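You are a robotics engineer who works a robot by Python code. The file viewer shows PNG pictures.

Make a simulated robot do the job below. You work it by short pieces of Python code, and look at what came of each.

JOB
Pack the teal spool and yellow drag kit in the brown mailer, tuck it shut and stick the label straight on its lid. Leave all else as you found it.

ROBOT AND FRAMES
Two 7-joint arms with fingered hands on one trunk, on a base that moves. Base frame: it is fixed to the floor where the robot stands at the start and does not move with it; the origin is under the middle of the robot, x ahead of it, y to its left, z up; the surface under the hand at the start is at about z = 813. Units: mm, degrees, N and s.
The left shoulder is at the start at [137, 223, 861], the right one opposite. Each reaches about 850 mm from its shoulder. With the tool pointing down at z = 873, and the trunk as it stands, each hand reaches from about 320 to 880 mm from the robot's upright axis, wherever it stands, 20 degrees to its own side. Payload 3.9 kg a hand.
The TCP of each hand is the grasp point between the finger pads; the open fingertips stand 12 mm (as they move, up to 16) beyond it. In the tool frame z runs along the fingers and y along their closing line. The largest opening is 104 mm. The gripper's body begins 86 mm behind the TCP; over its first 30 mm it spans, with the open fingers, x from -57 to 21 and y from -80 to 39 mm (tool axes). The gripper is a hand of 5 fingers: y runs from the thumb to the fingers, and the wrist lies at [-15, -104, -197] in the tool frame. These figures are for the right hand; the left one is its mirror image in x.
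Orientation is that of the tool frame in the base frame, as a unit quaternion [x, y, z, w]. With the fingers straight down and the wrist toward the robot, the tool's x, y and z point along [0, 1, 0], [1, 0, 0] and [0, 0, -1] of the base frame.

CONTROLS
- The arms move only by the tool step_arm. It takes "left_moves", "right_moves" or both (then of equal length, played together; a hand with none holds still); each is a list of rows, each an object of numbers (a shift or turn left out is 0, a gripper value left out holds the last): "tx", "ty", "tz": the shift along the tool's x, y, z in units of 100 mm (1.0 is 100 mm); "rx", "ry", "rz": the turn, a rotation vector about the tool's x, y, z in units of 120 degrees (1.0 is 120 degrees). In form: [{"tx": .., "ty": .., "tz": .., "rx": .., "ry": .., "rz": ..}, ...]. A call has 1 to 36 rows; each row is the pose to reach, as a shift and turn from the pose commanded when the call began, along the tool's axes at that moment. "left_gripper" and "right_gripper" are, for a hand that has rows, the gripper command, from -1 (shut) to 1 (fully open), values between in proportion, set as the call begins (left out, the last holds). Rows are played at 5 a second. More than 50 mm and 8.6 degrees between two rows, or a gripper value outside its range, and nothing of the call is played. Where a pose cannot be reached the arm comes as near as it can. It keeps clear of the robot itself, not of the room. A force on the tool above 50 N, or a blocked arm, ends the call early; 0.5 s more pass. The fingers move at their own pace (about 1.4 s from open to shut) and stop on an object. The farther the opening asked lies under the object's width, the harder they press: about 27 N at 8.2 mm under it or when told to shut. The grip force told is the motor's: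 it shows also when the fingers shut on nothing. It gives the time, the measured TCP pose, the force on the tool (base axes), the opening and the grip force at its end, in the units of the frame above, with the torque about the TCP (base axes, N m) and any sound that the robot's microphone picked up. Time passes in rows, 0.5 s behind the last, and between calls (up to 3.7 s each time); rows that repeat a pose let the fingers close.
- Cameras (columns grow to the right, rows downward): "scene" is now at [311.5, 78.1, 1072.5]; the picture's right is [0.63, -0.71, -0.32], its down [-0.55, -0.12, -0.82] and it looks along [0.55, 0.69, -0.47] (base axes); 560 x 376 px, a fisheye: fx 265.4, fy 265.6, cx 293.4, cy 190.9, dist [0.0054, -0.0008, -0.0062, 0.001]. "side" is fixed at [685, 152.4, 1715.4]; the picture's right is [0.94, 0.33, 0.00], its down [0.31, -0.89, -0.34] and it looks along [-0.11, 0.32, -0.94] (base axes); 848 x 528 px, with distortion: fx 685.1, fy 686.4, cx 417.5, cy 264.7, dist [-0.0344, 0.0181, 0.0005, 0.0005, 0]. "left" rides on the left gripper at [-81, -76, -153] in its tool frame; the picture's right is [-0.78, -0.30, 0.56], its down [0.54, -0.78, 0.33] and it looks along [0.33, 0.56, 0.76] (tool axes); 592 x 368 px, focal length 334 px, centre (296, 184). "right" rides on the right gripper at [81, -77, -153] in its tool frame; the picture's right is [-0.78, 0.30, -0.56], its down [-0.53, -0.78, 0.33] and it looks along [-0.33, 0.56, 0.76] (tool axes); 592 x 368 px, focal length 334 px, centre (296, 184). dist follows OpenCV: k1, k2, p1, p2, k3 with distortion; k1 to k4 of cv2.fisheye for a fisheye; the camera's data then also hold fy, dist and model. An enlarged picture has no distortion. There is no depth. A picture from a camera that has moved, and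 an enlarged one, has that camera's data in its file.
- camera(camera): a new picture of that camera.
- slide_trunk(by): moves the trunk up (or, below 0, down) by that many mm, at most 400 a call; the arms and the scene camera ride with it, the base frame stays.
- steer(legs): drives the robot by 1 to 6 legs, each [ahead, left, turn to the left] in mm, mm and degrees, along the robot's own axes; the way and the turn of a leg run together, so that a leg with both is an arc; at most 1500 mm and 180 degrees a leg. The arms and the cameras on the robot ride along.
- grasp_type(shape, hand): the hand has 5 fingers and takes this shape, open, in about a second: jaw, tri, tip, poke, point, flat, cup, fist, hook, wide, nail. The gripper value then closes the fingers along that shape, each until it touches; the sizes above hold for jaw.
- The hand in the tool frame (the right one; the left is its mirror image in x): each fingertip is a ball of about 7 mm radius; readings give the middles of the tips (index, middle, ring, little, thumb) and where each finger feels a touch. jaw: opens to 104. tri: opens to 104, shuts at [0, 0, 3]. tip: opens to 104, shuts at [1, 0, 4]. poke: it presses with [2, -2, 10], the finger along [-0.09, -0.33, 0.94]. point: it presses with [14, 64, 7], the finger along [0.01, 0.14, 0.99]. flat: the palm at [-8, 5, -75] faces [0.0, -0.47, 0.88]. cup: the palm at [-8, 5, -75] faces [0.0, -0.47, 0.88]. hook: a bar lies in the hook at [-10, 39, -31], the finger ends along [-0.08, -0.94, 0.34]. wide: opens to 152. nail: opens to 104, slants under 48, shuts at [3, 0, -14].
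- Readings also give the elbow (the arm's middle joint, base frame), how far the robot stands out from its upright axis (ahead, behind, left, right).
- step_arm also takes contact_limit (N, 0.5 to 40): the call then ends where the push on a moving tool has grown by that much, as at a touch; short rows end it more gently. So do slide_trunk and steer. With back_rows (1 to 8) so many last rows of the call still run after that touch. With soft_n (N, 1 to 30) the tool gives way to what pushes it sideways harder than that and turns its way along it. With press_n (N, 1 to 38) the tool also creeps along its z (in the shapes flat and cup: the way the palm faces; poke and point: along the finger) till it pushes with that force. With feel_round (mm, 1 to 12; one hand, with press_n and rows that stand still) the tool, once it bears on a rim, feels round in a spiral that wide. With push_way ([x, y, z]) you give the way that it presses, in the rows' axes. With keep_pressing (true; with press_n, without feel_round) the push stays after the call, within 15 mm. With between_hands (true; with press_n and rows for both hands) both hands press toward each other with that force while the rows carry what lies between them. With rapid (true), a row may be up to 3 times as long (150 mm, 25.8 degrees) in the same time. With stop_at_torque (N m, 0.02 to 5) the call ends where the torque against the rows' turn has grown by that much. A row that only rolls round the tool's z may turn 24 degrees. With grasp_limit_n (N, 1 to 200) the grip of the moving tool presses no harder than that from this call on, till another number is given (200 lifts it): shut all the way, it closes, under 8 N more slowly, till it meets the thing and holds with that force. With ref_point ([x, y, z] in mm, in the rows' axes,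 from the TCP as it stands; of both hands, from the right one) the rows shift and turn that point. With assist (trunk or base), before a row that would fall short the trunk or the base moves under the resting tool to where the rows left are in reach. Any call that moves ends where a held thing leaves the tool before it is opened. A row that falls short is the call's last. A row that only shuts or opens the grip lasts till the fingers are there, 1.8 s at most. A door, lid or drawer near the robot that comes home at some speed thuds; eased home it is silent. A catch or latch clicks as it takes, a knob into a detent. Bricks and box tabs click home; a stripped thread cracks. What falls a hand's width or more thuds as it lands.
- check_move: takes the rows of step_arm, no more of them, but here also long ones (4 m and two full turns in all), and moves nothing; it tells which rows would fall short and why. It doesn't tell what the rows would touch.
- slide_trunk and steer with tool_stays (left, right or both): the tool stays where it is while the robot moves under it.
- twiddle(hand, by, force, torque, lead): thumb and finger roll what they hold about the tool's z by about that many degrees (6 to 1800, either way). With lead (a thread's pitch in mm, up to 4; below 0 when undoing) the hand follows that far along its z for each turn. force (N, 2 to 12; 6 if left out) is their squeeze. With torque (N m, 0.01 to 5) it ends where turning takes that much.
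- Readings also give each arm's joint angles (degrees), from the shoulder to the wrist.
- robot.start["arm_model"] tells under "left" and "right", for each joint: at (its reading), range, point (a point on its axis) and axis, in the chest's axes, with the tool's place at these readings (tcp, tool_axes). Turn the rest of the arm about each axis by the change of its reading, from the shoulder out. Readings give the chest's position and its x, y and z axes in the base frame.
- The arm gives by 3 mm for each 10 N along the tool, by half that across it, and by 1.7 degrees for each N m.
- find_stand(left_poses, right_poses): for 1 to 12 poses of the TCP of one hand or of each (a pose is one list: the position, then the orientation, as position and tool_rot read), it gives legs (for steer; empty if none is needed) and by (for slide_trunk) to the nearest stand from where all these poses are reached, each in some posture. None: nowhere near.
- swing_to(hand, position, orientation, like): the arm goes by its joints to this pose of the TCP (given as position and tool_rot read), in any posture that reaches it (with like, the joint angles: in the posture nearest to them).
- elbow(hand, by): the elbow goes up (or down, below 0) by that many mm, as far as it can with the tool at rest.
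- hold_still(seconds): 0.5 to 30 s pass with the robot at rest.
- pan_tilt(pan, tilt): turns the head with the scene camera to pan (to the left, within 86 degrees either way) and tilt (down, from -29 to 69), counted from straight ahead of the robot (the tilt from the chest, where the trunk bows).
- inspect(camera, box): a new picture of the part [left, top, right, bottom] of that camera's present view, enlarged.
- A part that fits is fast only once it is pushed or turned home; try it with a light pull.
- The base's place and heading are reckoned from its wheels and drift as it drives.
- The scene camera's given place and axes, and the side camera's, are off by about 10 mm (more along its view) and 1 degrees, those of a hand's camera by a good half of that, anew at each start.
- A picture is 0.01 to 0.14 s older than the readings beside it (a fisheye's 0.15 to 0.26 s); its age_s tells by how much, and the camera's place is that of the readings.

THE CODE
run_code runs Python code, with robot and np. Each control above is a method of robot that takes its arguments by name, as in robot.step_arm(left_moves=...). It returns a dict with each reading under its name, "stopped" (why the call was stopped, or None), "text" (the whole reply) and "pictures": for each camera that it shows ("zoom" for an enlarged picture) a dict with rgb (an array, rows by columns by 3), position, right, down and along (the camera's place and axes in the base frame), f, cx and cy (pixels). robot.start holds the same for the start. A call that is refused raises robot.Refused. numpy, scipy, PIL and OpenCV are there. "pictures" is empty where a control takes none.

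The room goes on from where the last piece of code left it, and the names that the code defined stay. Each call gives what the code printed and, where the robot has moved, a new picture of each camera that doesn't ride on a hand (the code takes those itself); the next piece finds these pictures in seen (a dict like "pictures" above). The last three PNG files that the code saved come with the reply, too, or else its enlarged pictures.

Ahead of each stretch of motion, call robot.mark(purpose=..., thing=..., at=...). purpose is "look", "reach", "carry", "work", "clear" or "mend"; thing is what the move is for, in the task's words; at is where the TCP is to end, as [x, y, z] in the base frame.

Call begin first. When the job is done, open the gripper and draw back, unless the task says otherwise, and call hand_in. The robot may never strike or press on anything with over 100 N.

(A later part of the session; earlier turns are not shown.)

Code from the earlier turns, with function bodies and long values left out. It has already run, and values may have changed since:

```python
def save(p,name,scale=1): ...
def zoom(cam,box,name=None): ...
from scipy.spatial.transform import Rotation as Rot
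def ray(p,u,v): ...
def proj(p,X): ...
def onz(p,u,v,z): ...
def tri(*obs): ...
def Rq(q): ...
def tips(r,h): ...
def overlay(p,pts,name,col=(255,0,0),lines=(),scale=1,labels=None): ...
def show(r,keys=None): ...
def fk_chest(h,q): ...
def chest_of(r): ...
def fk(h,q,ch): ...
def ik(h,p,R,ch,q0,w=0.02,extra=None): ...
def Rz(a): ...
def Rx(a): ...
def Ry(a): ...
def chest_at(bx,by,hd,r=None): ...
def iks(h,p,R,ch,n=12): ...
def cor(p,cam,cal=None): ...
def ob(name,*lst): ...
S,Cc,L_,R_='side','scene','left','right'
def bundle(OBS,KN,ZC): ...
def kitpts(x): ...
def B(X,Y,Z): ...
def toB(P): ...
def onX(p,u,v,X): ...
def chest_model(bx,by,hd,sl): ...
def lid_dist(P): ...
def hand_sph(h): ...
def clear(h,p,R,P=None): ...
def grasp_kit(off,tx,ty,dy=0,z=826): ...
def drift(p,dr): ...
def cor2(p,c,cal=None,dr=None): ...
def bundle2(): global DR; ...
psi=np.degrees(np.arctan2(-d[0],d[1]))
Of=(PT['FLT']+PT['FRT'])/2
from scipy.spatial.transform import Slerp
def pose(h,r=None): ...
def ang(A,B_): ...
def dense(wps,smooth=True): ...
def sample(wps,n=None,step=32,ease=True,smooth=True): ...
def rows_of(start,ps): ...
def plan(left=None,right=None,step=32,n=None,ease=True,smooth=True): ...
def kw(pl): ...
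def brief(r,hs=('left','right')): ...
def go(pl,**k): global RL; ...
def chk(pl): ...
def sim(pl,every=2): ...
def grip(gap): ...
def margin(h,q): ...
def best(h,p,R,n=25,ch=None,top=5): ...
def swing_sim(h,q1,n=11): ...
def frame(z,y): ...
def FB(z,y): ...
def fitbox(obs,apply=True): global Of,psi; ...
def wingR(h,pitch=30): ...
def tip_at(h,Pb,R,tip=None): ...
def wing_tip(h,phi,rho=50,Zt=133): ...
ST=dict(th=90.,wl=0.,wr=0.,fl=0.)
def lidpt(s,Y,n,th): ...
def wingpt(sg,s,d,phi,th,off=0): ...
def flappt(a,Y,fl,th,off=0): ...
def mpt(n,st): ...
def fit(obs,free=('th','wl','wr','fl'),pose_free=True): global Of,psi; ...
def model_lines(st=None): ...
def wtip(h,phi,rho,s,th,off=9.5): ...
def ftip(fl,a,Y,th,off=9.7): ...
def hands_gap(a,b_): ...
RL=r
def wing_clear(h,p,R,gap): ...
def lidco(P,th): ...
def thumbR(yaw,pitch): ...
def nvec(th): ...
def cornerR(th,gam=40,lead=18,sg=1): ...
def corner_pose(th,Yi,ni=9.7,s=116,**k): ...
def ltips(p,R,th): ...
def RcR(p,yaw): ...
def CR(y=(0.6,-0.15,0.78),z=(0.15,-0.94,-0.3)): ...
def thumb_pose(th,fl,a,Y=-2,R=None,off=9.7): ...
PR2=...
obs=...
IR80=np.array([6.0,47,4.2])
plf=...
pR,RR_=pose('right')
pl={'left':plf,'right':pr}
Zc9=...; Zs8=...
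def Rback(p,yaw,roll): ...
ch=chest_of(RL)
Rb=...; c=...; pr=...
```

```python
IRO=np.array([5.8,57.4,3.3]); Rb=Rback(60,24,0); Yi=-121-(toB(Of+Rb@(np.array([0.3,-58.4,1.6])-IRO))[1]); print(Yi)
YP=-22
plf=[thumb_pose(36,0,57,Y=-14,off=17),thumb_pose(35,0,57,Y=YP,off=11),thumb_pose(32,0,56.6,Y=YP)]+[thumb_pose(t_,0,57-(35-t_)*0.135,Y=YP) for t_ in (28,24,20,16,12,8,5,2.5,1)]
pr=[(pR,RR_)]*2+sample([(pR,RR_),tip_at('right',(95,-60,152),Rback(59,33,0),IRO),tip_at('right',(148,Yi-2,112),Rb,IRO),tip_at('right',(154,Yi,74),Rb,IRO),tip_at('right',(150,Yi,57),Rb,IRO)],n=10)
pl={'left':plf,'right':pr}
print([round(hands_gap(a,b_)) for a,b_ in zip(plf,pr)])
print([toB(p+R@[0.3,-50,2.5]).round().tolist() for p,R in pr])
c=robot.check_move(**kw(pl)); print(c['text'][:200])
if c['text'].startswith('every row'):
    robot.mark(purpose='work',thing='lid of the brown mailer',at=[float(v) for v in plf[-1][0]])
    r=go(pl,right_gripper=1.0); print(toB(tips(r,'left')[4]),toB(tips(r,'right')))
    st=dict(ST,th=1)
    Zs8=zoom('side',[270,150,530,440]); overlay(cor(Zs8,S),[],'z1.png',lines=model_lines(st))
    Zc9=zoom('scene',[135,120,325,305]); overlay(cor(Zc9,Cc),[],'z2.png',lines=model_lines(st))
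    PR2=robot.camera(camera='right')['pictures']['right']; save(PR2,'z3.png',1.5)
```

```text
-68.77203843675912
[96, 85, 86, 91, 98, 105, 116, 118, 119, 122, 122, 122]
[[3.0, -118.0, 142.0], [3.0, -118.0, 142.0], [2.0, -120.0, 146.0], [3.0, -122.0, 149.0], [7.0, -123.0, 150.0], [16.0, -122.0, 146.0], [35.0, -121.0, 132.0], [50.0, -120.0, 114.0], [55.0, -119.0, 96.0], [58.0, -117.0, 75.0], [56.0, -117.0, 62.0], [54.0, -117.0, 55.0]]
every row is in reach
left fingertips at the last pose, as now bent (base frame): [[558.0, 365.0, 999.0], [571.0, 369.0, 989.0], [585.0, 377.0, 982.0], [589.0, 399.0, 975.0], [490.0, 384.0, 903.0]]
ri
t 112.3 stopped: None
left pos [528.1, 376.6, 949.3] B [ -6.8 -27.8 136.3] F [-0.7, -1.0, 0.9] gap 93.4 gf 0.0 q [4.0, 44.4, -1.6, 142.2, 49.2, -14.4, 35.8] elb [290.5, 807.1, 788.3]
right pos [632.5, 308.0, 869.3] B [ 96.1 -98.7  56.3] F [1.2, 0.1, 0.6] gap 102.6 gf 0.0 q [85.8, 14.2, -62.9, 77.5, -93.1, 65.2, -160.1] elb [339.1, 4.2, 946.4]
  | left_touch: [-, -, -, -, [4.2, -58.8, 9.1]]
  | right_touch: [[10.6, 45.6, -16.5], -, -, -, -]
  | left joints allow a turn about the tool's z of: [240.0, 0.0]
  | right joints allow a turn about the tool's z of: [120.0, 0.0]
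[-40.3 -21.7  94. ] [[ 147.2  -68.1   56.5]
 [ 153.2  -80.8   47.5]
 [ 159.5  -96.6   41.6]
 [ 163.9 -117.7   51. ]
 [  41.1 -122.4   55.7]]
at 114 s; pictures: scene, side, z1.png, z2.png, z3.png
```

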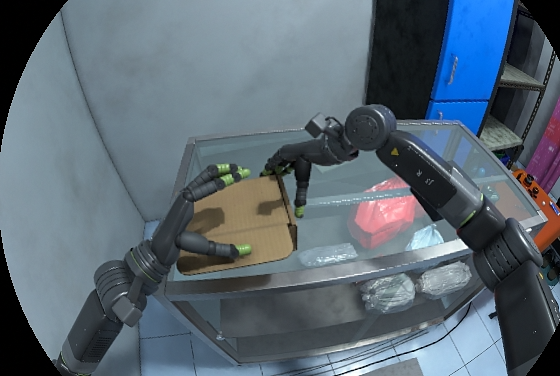

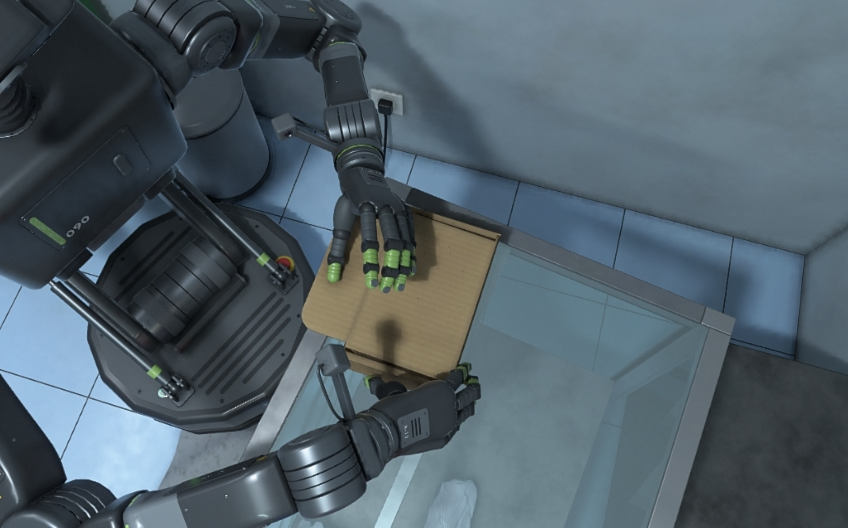

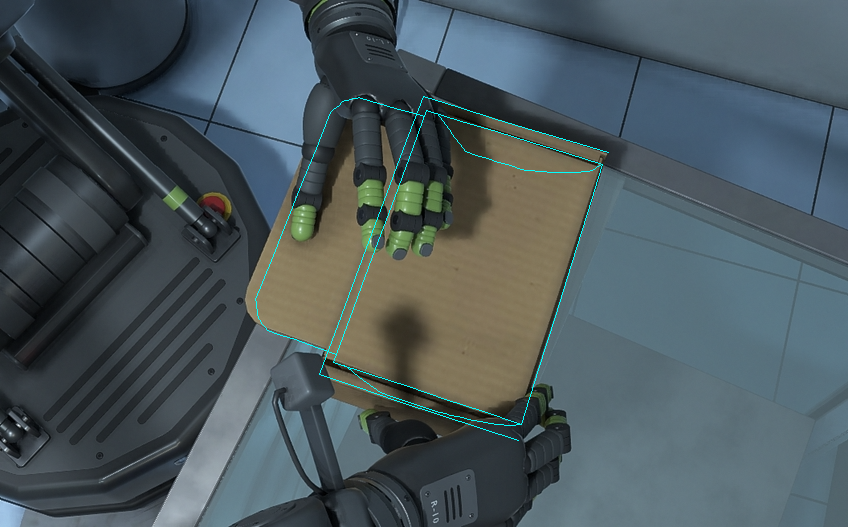

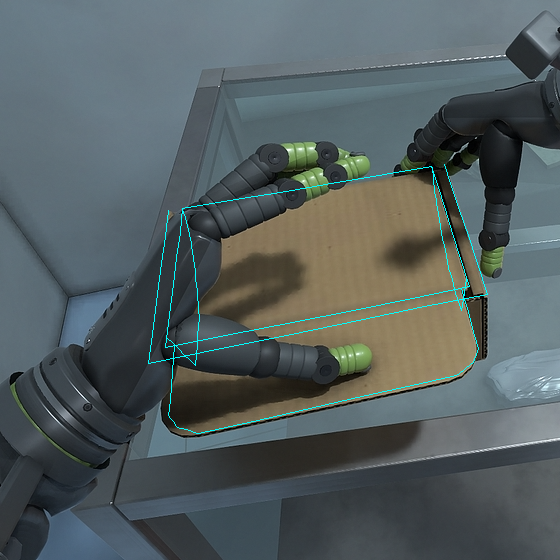

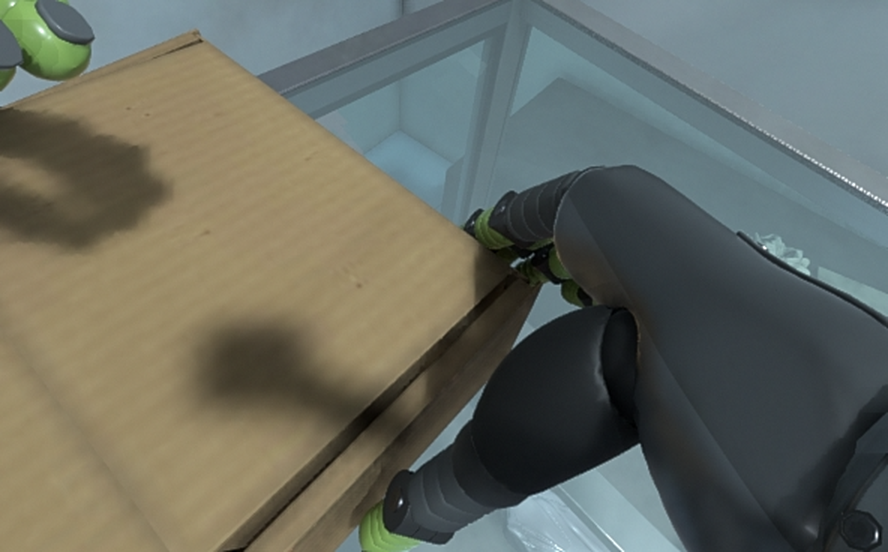

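```python
print(RL['left_fingertips'],RL['right_fingertips'])
print('cmd',plf[-1][0],'is',pose('left')[0],ang(plf[-1][1],pose('left')[1]))
Zs11=zoom('side',[430,210,520,266],'z1.png'); Zc10=zoom('scene',[255,195,315,275],'z2.png')
PL2=robot.camera(camera='left')['pictures']['left']; save(PL2,'z3.png',1.5)
```

```text
[[-6.0, 59.8, 3.8], [11.1, 58.7, 4.6], [28.1, 60.3, 1.8], [43.0, 54.9, -18.0], [-1.4, -54.3, 1.9]] [[6.1, 59.2, 3.3], [-10.5, 59.4, 4.1], [-28.2, 58.7, 0.8], [-41.8, 54.1, -17.9], [0.5, -59.9, 1.0]]
cmd [524.9 375.1 950.1] is [528.1 376.6 949.3] 0.2727387767738183
at 117 s; pictures: z1.png, z2.png, z3.png
```

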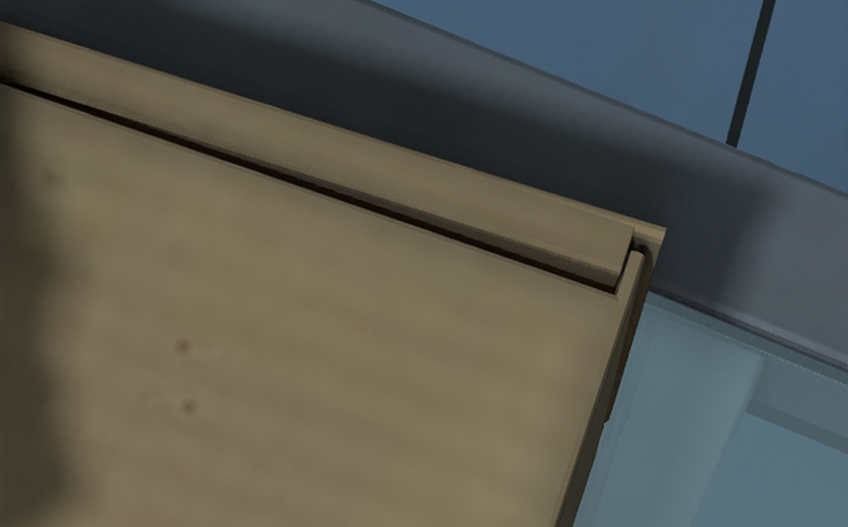

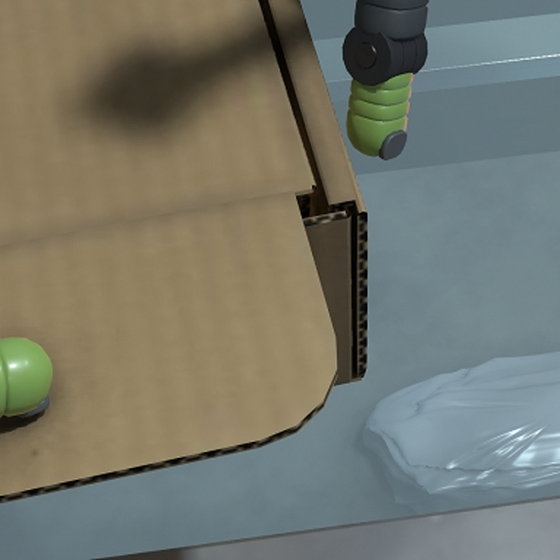

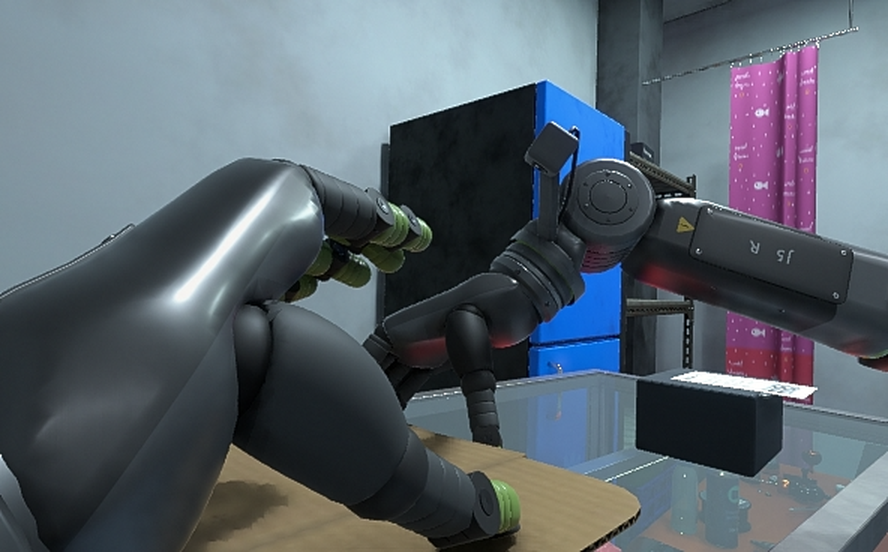

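```python
fit([('BLT',S,Zs11,665,230),('FRT',Cc,Zc10,367,212),('FRB',Cc,Zc10,364,379),('LRT',Cc,Zc10,314,187),('BLT',R_,PR2,199/1.5,33/1.5),('BRT',R_,PR2,540/1.5,284/1.5),('FTR',Cc,Zc10,262,441)],free=('th','fl'))
print(toB(tips(RL,'left')[4]),toB(tips(RL,'right')[0]),[flappt(a,YP,0,ST['th'],9.7) for a in (45,50)])
def thumb_at(Pb,R=None,tip=None):
    return tip_at('left',Pb,CR() if R is None else R,np.array(RL['left_fingertips'][4]) if tip is None else tip)
cur=toB(tips(RL,'left')[4])
ps=[thumb_at(cur+[-0.8*k,0,-4*k]) for k in (1,2,3,4,5,5,5)]
c=robot.check_move(**kw({'left':ps})); print(c['text'][:200])
```

```text
box [532.7 405.8   0.3] moved [-1.6  1.2 -1. ] {'th': 1.9, 'wl': 87.6, 'wr': 91, 'fl': 2.7} res [1.7 0.3 0.7 0.1 4.5 1.  2.8]
[-38.4 -23.6  94. ] [149.9 -66.8  56.5] [array([-38.1, -22. ,  92.5]), array([-43.1, -22. ,  92.7])]
every row is in reach
left fingertips at the last pose, as now bent (base frame): [[554.0, 363.0, 979.0], [567.0, 368.0, 969.0], [581.0, 376.0, 961.0], [587.0, 399.0, 956.0], [490.0, 383.0, 887.0]]
at 119 s; pictures: scene, side
```

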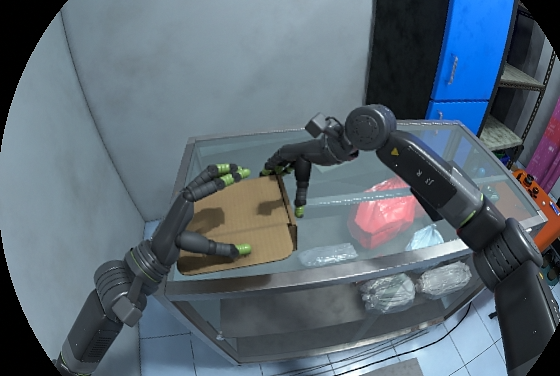

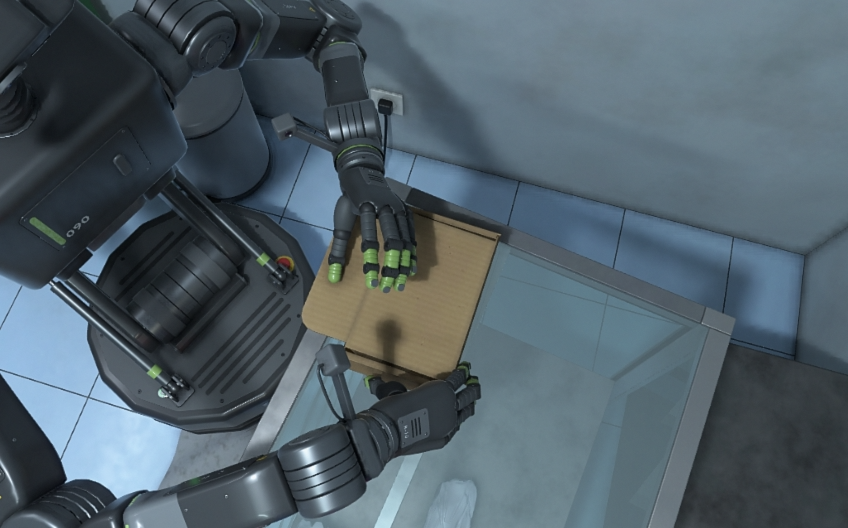

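```python
ps=[thumb_at(cur+[0,0,-4*k]) for k in (1,2,3,4,4,4)]
robot.mark(purpose='work',thing='front tuck flap of the brown mailer',at=[float(v) for v in ps[-1][0]])
r=go({'left':ps}); print(r['left_fingertips'][4],toB(tips(r,'left')[4]),r['right_force'])
Zs8=zoom('side',[270,150,530,440]); overlay(cor(Zs8,S),[],'z1.png',lines=model_lines(dict(ST,th=1,fl=15)))
Zc9=zoom('scene',[150,140,320,305]); overlay(cor(Zc9,Cc),[],'z2.png',lines=model_lines(dict(ST,th=1,fl=15)))
PR2=robot.camera(camera='right')['pictures']['right']; save(PR2,'z3.png',1.5)
```

```text
t 120.8 stopped: None
left pos [526.8, 376.0, 935.0] B [ -6.1 -29.8 122. ] F [-0.9, 0.7, 3.4] gap 91.6 gf 0.0 q [2.5, 46.2, -3.9, 140.5, 49.6, -9.9, 34.2] elb [285.0, 821.0, 798.3]
  | left_mean force: [-0.11, 0.97, 3.45]
  | left_touch: [-, -, -, -, [3.0, -56.1, 9.8]]
  | right_mean force: [-0.06, 0.19, -0.08]
  | left joints allow a turn about the tool's z of: [240.0, -10.0]
[-2.2, -52.2, 1.6] [-39.2 -24.3  81.9] [0.0, 0.0, -0.2]
at 122 s; pictures: scene, side, z1.png, z2.png, z3.png
```

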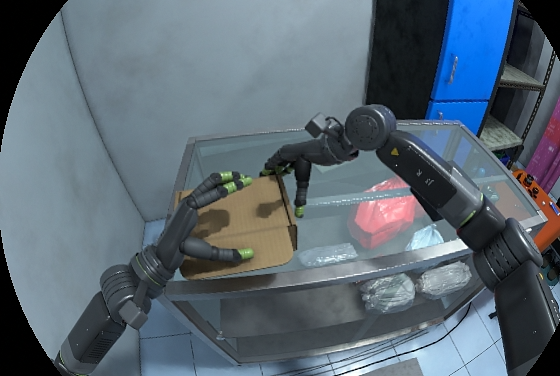

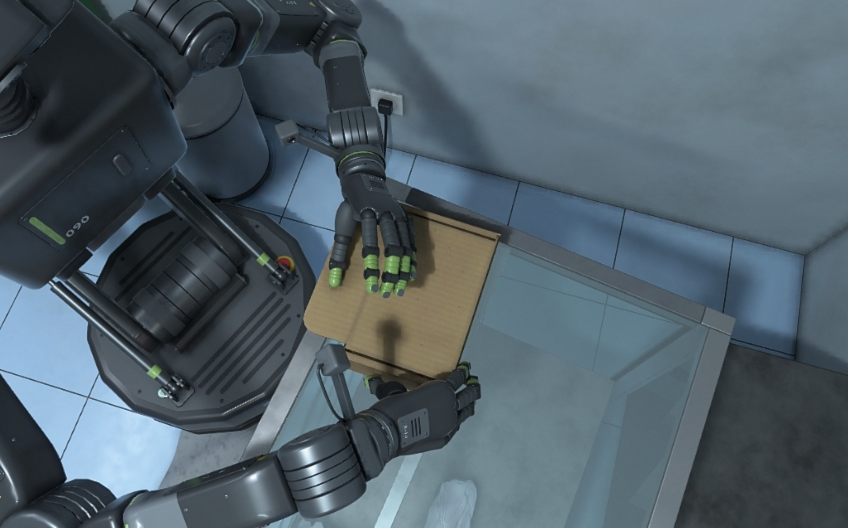

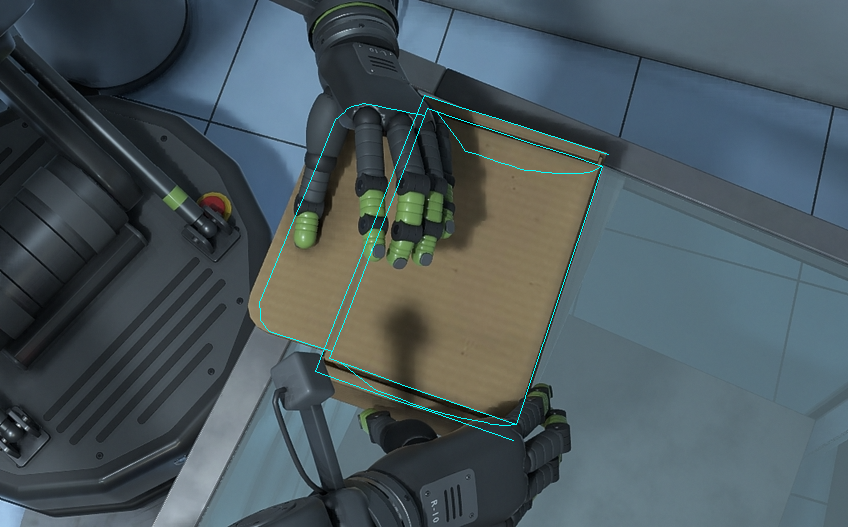

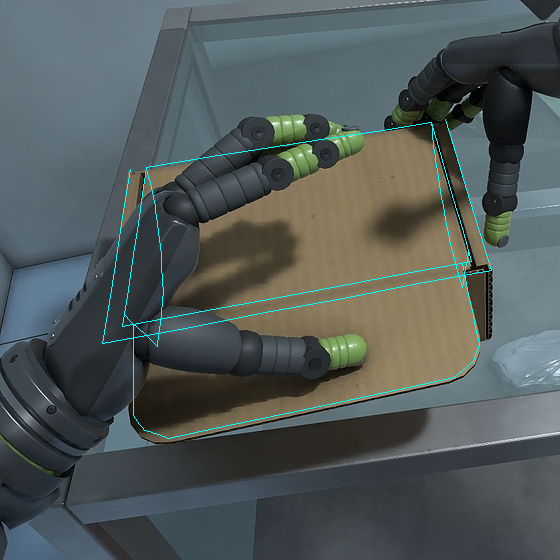

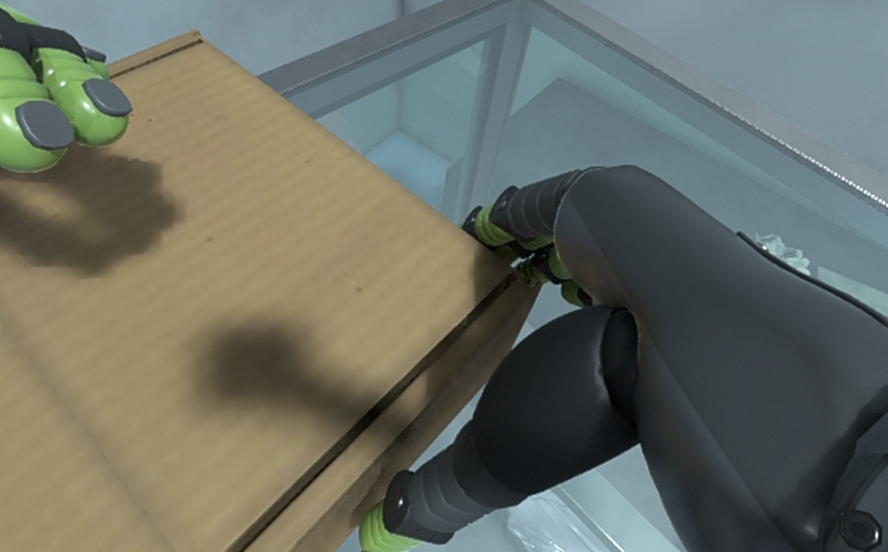

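```python
C2=FB((0.17,-0.85,-0.5),(0.38,-0.41,0.83)); C1=pose('left')[1]
def mixR(A,B_,t): return Slerp([0,1],Rot.from_matrix([A,B_]))([t]).as_matrix()[0]
tipT=np.array(RL['left_fingertips'][4])
pts=[(-38.2,77.5),(-37,73.4),(-35.5,69.8),(-33.5,66.7),(-31.2,64),(-28.8,61.9),(-26,60.7),(-23.5,60.3)]
ps=[thumb_at((x,-24,z),mixR(C1,C2,min(1,(i+1)/5)),tipT) for i,(x,z) in enumerate(pts)]; ps+=[ps[-1]]*2
fut=[thumb_at((x,-24,z),C2,tipT) for x,z in[(-17,64),(-11,80),(-6,95),(-3,105),(8,108),(0,92)]]
c=robot.check_move(**kw({'left':ps+fut})); print(c['text'][:200])
sim({'left':ps+fut},3)
if c['text'].startswith('every row'):
    robot.mark(purpose='work',thing='front tuck flap of the brown mailer',at=[float(v) for v in ps[-1][0]])
    r=go({'left':ps}); print(r['left_fingertips'][4],toB(tips(r,'left')[4]),r['right_force'])
    st=dict(ST,th=4.5,fl=60)
    Zs8=zoom('side',[270,150,530,440]); overlay(cor(Zs8,S),[],'z1.png',lines=model_lines(st))
    Zc9=zoom('scene',[150,140,320,305]); overlay(cor(Zc9,Cc),[],'z2.png',lines=model_lines(st))
    PL2=robot.camera(camera='left')['pictures']['left']; save(PL2,'z3.png',1.5)
```

```text
every row is in reach
left fingertips at the last pose, as now bent (base frame): [[572.0, 334.0, 996.0], [587.0, 339.0, 992.0], [602.0, 347.0, 990.0], [611.0, 370.0, 992.0], [534.0, 383.0, 904.0]]
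left 0 [525.7 373.5 931.8] q [  4.  50.  -6. 139.  50.  -8.  33.] e 0.0 elb [298. 828. 813.] (82, 8, 182)
left 3 [523.5 365.1 923. ] q [ 12.  59. -13. 139.  49.  -7.  29.] e 0.0 elb [333. 847. 855.] (87, 8, 170)
left 6 [528.5 362.4 917.2] q [ 16.  63. -18. 137.  50.  -6.  27.] e 0.0 elb [348. 851. 872.] (83, 8, 161)
left 9 [531.  362.4 916.8] q [ 17.  63. -18. 137.  50.  -6.  27.] e 0.0 elb [350. 851. 874.] (80, 8, 158)
left 12 [548.5 362.5 951.5] q [ 27.  66. -20. 135.  55.  -8.  30.] e 0.0 elb [372. 850. 894.] (63, 8, 140)
left 15 [554.5 362.5 948.5] q [ 28.  66. -23. 134.  56.  -7.  29.] e 0.0 elb [374. 850. 898.] (57, 8, 134)
t 126.9 stopped: None
left pos [528.8, 364.0, 917.6] B [ -4.1 -41.8 104.6] F [-5.1, 0.8, 4.1] gap 93.2 gf 0.1 q [15.6, 62.5, -16.5, 138.0, 49.6, -7.4, 28.0] elb [349.1, 851.4, 872.6]
  | left_mean force: [-5.29, -0.61, 5.11]
  | left_touch: [-, -, -, -, [2.6, -56.1, 10.9]]
  | right_mean force: [5.23, -0.35, 1.18]
  | right_touch: [[9.0, 44.7, -15.3], -, -, -, -]
  | left joints allow a turn about the tool's z of: [230.0, -20.0]
[-3.3, -51.3, 3.2] [-26.5 -24.4  61.6] [6.5, -0.6, 0.9]
at 128 s; pictures: scene, side, z1.png, z2.png, z3.png
```

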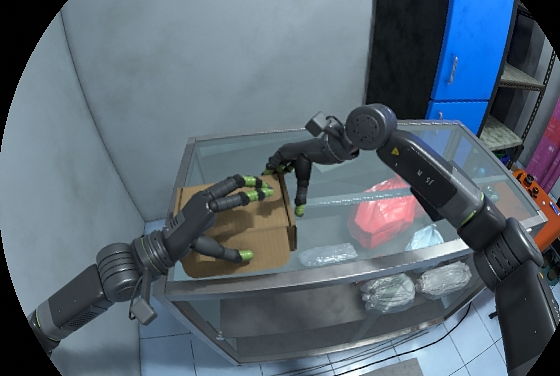

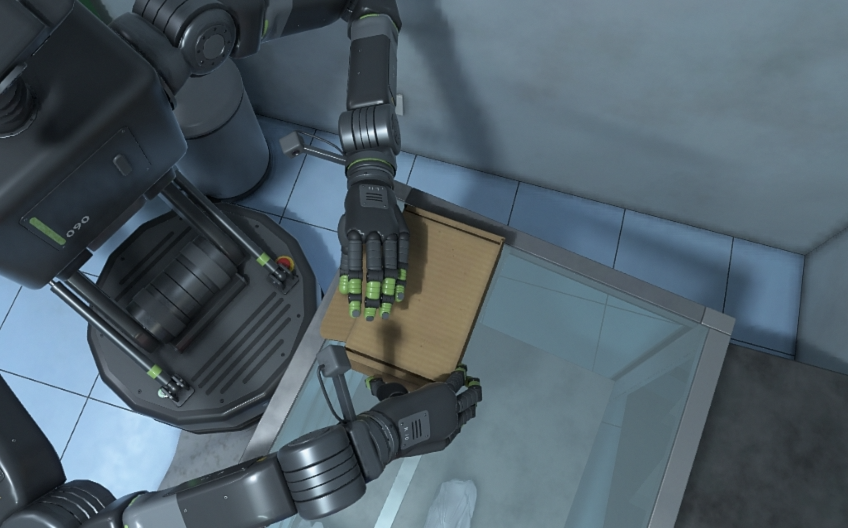

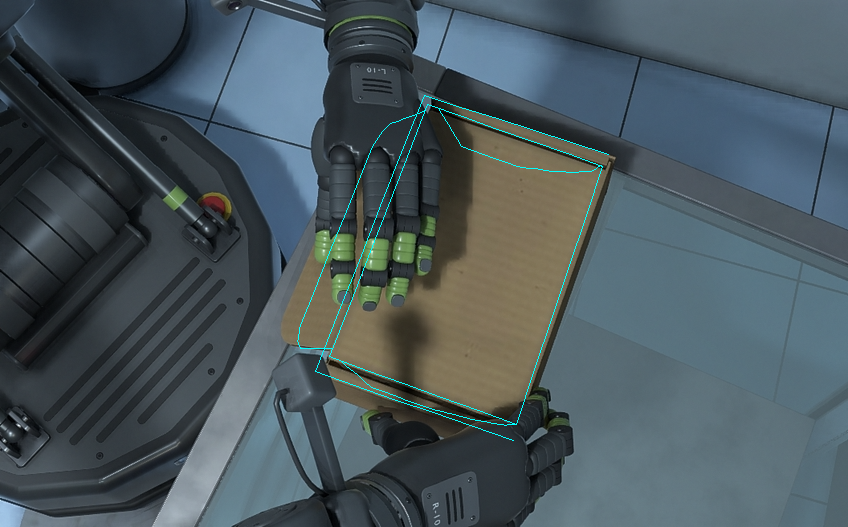

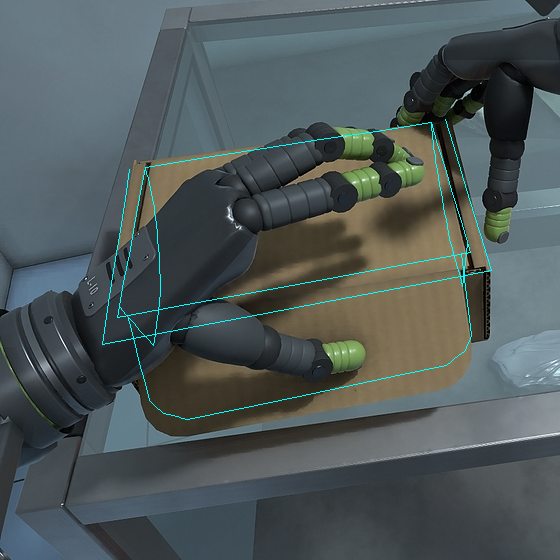

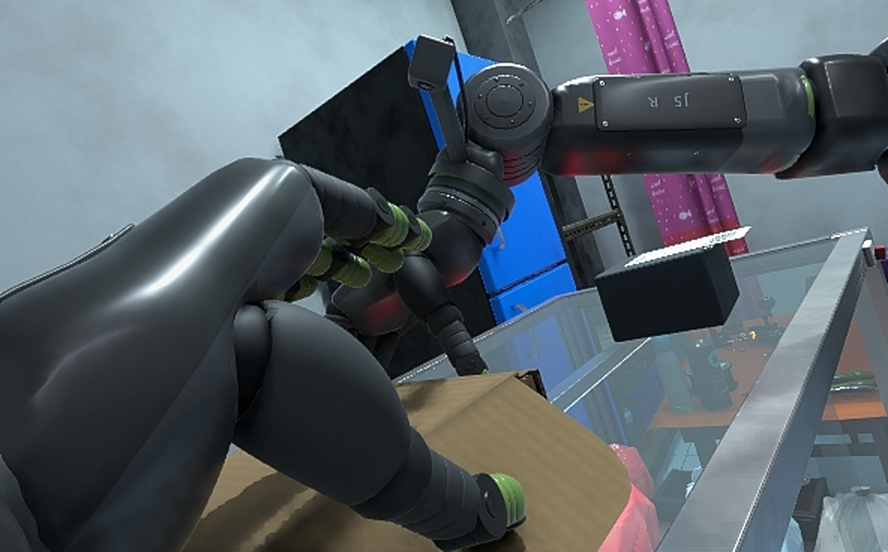

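```python
Zc10=zoom('scene',[255,205,315,280],'z1.png')
Zl5=zoom('left',[300,225,450,368],'z2.png')
Zs12=zoom('side',[310,310,400,380],'z3.png')
Zs11=zoom('side',[430,210,520,266])
```

```text
at 132 s; pictures: z1.png, z2.png, z3.png
```

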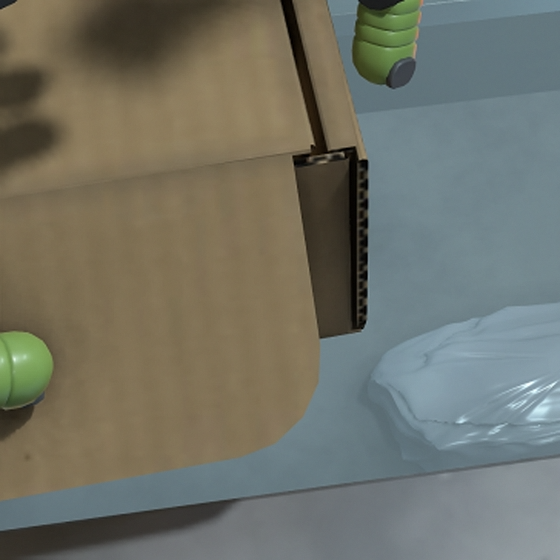

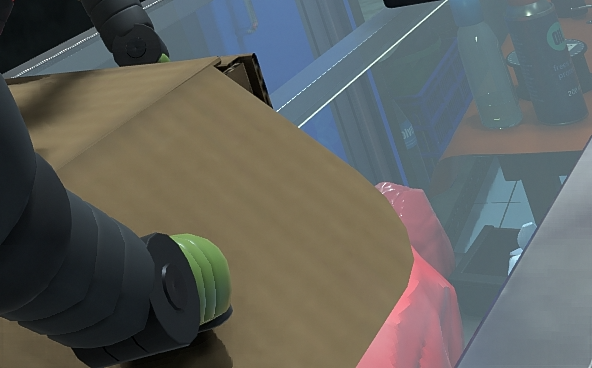

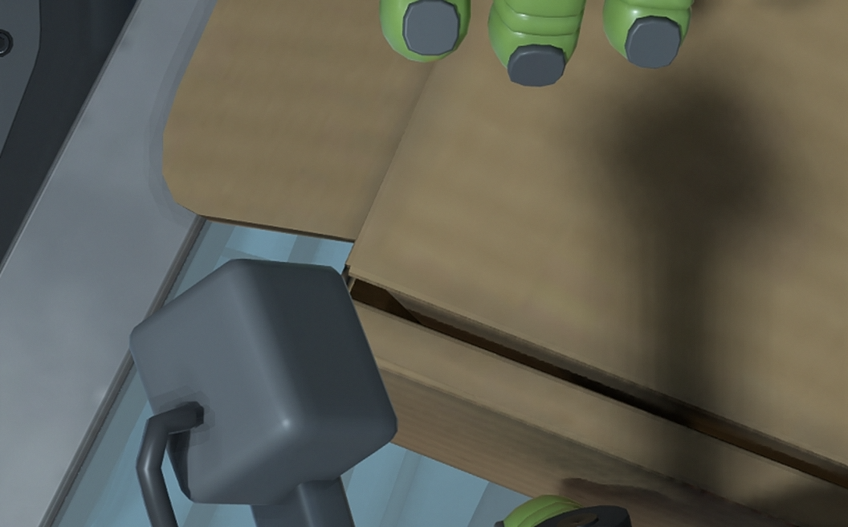

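```python
fit([('FRT',Cc,Zc10,367,160),('FRB',Cc,Zc10,363,329),('FRT',L_,Zl5,254,53),('BLT',S,Zs8,615,158),('FLT',S,Zs8,431,98),('BLT',Cc,Zc9,135,161)],free=())
for nm,a,b_,c_ in [('LRT',(314,146),(220,59),(347,266)),('flap root',(293,156),(213,68),(354,241)),('round0',(319,372),(385,197),(205,215)),('round1',(247,455),(412,262),(164,140))]:
    X,e=tri((cor(Zc10,Cc),*a),(cor(Zl5,L_),*b_),(cor(Zs12,S),*c_)); print(nm,toB(X),e)
print(toB(tips(RL,'left')[4]),toB(tips(RL,'right')[0]))
```

```text
box [535.6 407.3  -1.2] moved [ 2.8  1.5 -1.5] {'th': 1.9, 'wl': 87.6, 'wr': 91, 'fl': 2.7} res [1.4 1.1 1.5 1.4 1.5 2.4]
LRT [  2.3 -97.2  79. ] [0.6 0.9 1.2]
flap root [  1.5 -92.3  78. ] [0.5 1.  1.5]
round0 [-32.9 -91.3  41.1] [0.7 1.4 1. ]
round1 [-45.2 -75.7  33.5] [4.7 1.4 4.4]
[-28.6 -26.6  61.6] [148.5 -68.3  57.1]
at 132 s; pictures: none, as the robot has not moved
```

```python
def CA(th): t=np.radians(th); return np.array([138-132.5*np.cos(t),76+132.5*np.sin(t)])
def thumb_xz(th,e,a,off):
    f=np.radians(e); return CA(th)+a*np.array([-np.cos(f),np.sin(f)])+off*np.array([np.sin(f),np.cos(f)])
tipT=np.array([-3.0,-51.8,3.0])
seq=[(2,-51,34,13),(3.5,-55,33.4,12.7),(5.2,-59.5,32.8,12.5),(7,-63,32.3,12.4),(9.5,-66,32,12.3),(12,-68,31.6,12.2),(15,-69,31.4,12.1),(18,-70,31.3,12.1)]
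ps=[]
for q in seq:
    x,z=thumb_xz(*q); ps.append(thumb_at((x,-27,z),C2,tipT))
ps+=[ps[-1]]*2
robot.mark(purpose='work',thing='front tuck flap of the brown mailer',at=[float(v) for v in ps[-1][0]])
r=go({'left':ps}); print(r['left_fingertips'][4],toB(tips(r,'left')[4]),thumb_xz(*seq[-1]))
Zc10=zoom('scene',[240,185,320,280],'z1.png')
PL2=robot.camera(camera='left')['pictures']['left']; save(PL2,'z2.png',1.5)
Zs8=zoom('side',[270,150,530,440]); overlay(cor(Zs8,S),[],'z3.png',lines=model_lines(dict(ST,th=18,fl=88)))
```

```text
t 134.5 stopped: None
left pos [549.0, 361.9, 946.6] B [ 14.4 -45.1 133.6] F [-1.0, 0.7, 0.2] gap 92.7 gf 0.1 q [25.4, 65.0, -19.7, 136.1, 53.5, -8.9, 29.8] elb [369.4, 848.4, 888.3]
  | left_mean force: [-1.3, 0.56, 0.97]
  | left_touch: [-, -, -, -, [7.8, -59.5, 7.8]]
  | right_mean force: [2.07, -1.12, -0.36]
  | right_touch: [[9.3, 42.1, 7.1], -, -, -, -]
  | left joints allow a turn about the tool's z of: [0.0, -20.0]
[1.9, -55.0, 0.9] [ -4.8 -22.9  87. ] [-10.1  91.7]
at 136 s; pictures: scene, side, z1.png, z2.png, z3.png
```

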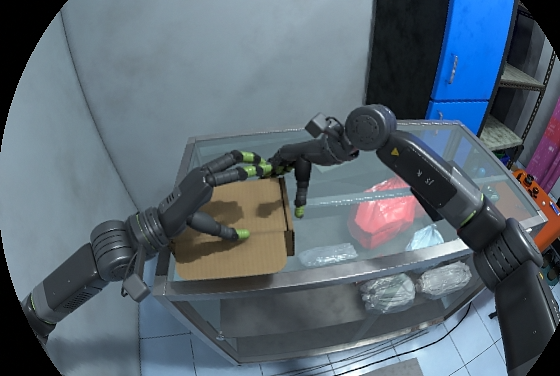

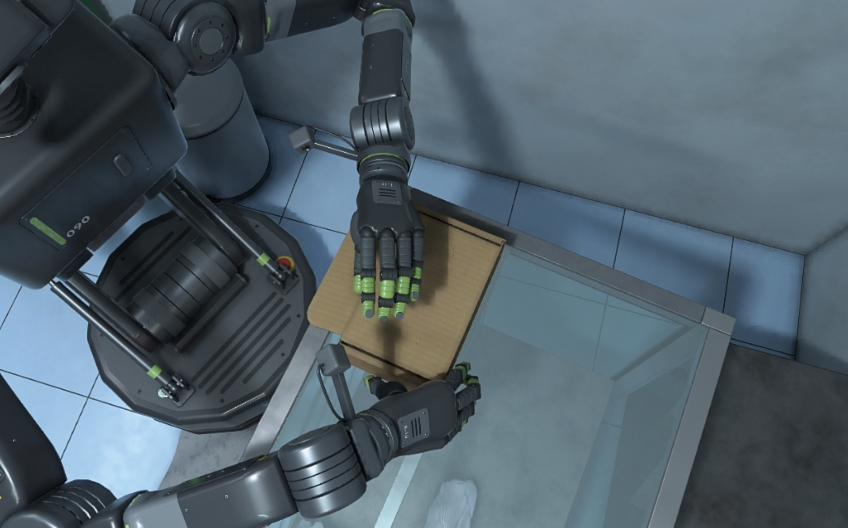

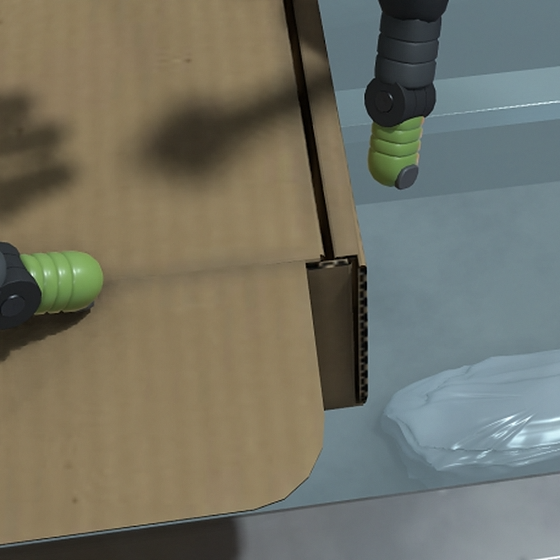

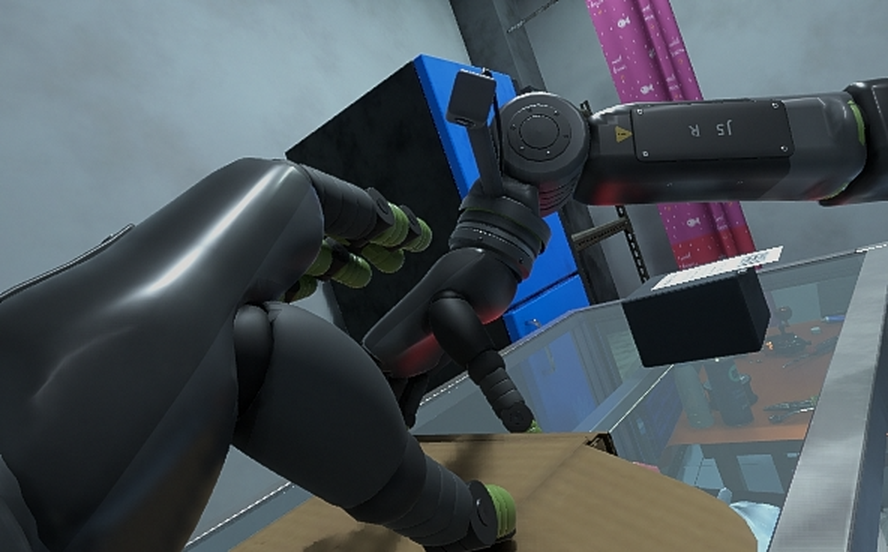

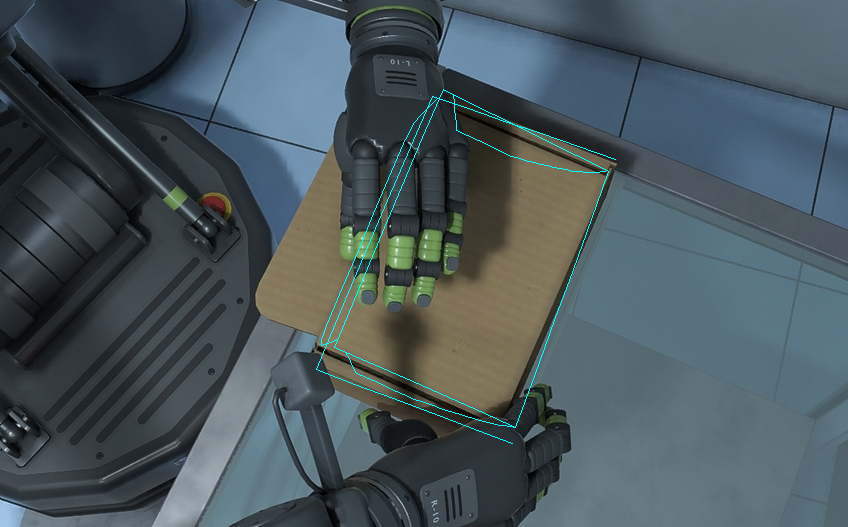

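```python
Zs13=zoom('side',[400,190,520,265]); 
fit([('FRT',Cc,Zc10,366,266),('FRB',Cc,Zc10,365,404),('BLT',S,Zs8,616,162),('FLT',S,Zs8,439,96),('FRT',L_,PL2,608/1.5,433/1.5)],free=())
print(toB(tips(RL,'left')[4]),toB(tips(RL,'right')[0]),RL['right_fingertips'][0])
C2=FB((0.17,-0.85,-0.5),(0.38,-0.41,0.83)); C1=pose('left')[1]
THO=np.array([-0.1,-59.6,2.0])
ps=[]
for i,(t_,a) in enumerate([(3,12),(8,18),(14,25),(20,32),(26,39),(32,46),(38,52),(44,56)]):
    x,z=thumb_xz(t_,t_-22,a,12.5); ps.append(thumb_at((x,-26-i,z),mixR(C1,C2,min(1,(i+1)/4)),THO))
c=robot.check_move(**kw({'left':ps})); print(c['text'][:100])
print([round(hands_gap(a,pose('right'))) for a in ps])
if c['text'].startswith('every row'):
    robot.mark(purpose='mend',thing='front tuck flap of the brown mailer',at=[float(v) for v in ps[-1][0]])
    r=go({'left':ps}); print(r['left_fingertips'][4],toB(tips(r,'left')[4]),r['right_force'])
    Zc10=zoom('scene',[160,140,320,290],'z1.png')
    PR2=robot.camera(camera='right')['pictures']['right']; save(PR2,'z2.png',1.5)
    Zs8=zoom('side',[270,150,530,440],'z3.png')
```

```text
box [532.7 413.5  -4.3] moved [-2.9  6.2 -3.1] {'th': 1.9, 'wl': 87.6, 'wr': 91, 'fl': 2.7} res [1.  0.4 1.5 4.  2.1]
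[ -0.2 -29.1  87. ] [145.9 -68.6  53.3] [5.7, 47.2, 6.2]
every row is in reach
left fingertips at the last pose, as now bent (base frame): [[560.0, 327.0, 11
[104, 96, 88, 81, 77, 76, 79, 84]
t 140.0 stopped: None
left pos [544.2, 357.1, 1065.4] B [ 15.7 -55.4 252.4] F [0.3, 0.2, -0.4] gap 102.9 gf 0.0 q [58.3, 70.2, -29.3, 134.5, 77.4, -17.6, 29.4] elb [417.9, 844.1, 955.4]
  | left joints allow a turn about the tool's z of: [0.0, 0.0]
[0.7, -59.0, 1.9] [ -5.6 -32.8 202.2] [-0.3, 0.9, -0.1]
at 140 s; pictures: scene, side, z1.png, z2.png, z3.png
```

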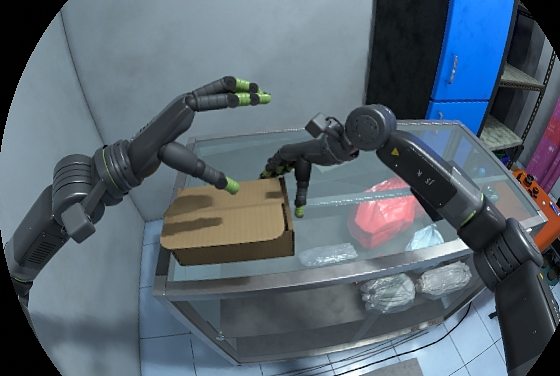

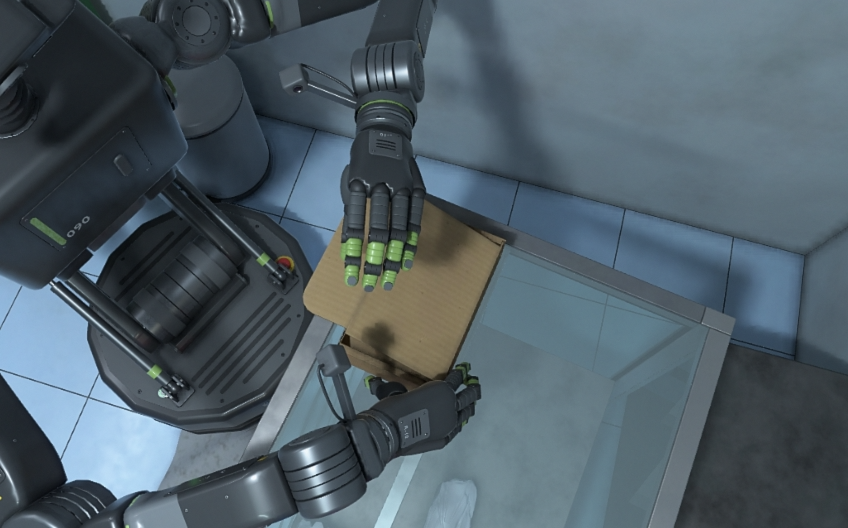

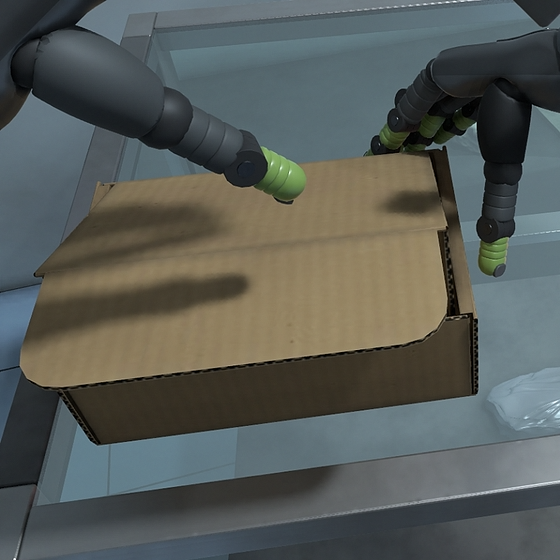

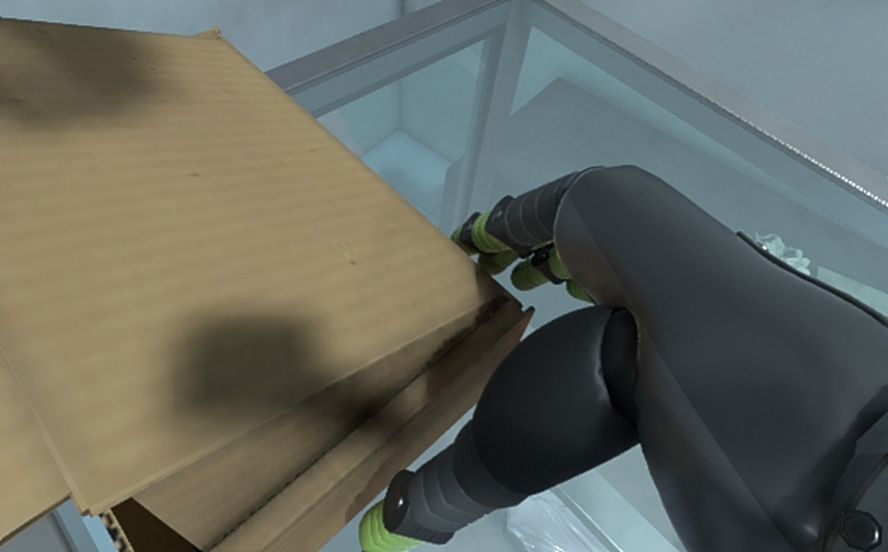

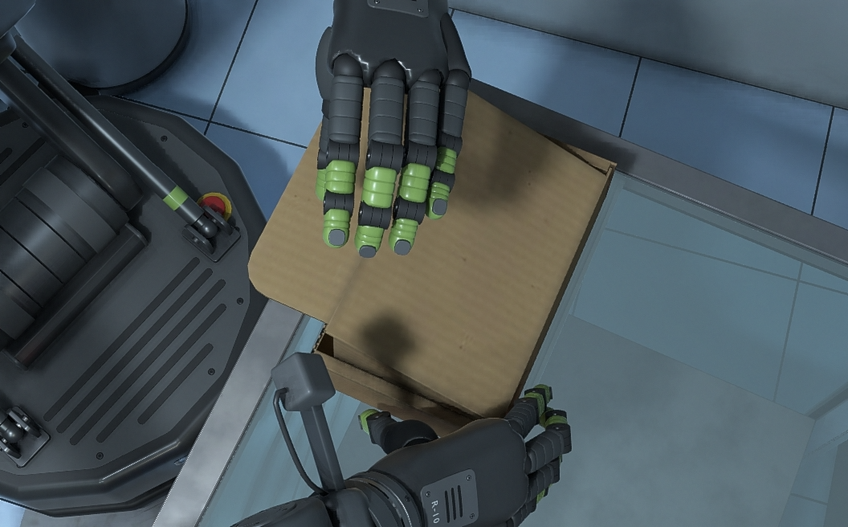

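```python
import inspect
print(Of,psi,ST)
print(C2)
print(THO,IRO)
PS=robot.camera(camera='side')['pictures']['side']
PC=robot.camera(camera='scene')['pictures']['scene']
PL=robot.camera(camera='left')['pictures']['left']
PR=robot.camera(camera='right')['pictures']['right']
from PIL import Image
def sv(p,name,s=1):
    im=Image.fromarray(np.asarray(p['rgb']).astype(np.uint8))
    if s!=1: im=im.resize((int(im.width*s),int(im.height*s)),Image.LANCZOS)
    im.save(name)
sv(PS,'a_side.png',1.3);sv(PC,'a_scene.png',2);sv(PL,'a_left.png',1.5)
import os; print(os.getcwd())
```

```text
[532.7 413.5 813. ] -4.2561234632421385 {'th': 1.8750668962978003, 'wl': 87.55676093674305, 'wr': 91, 'fl': 2.718077019855628}
[[ 0.9  0.3  0.1]
 [ 0.3 -0.4 -0.9]
 [-0.3  0.8 -0.5]]
[ -0.1 -59.6   2. ] [ 5.8 57.4  3.3]
/workdir/runs/start0
at 140 s; pictures: a_side.png, a_scene.png, a_left.png
```

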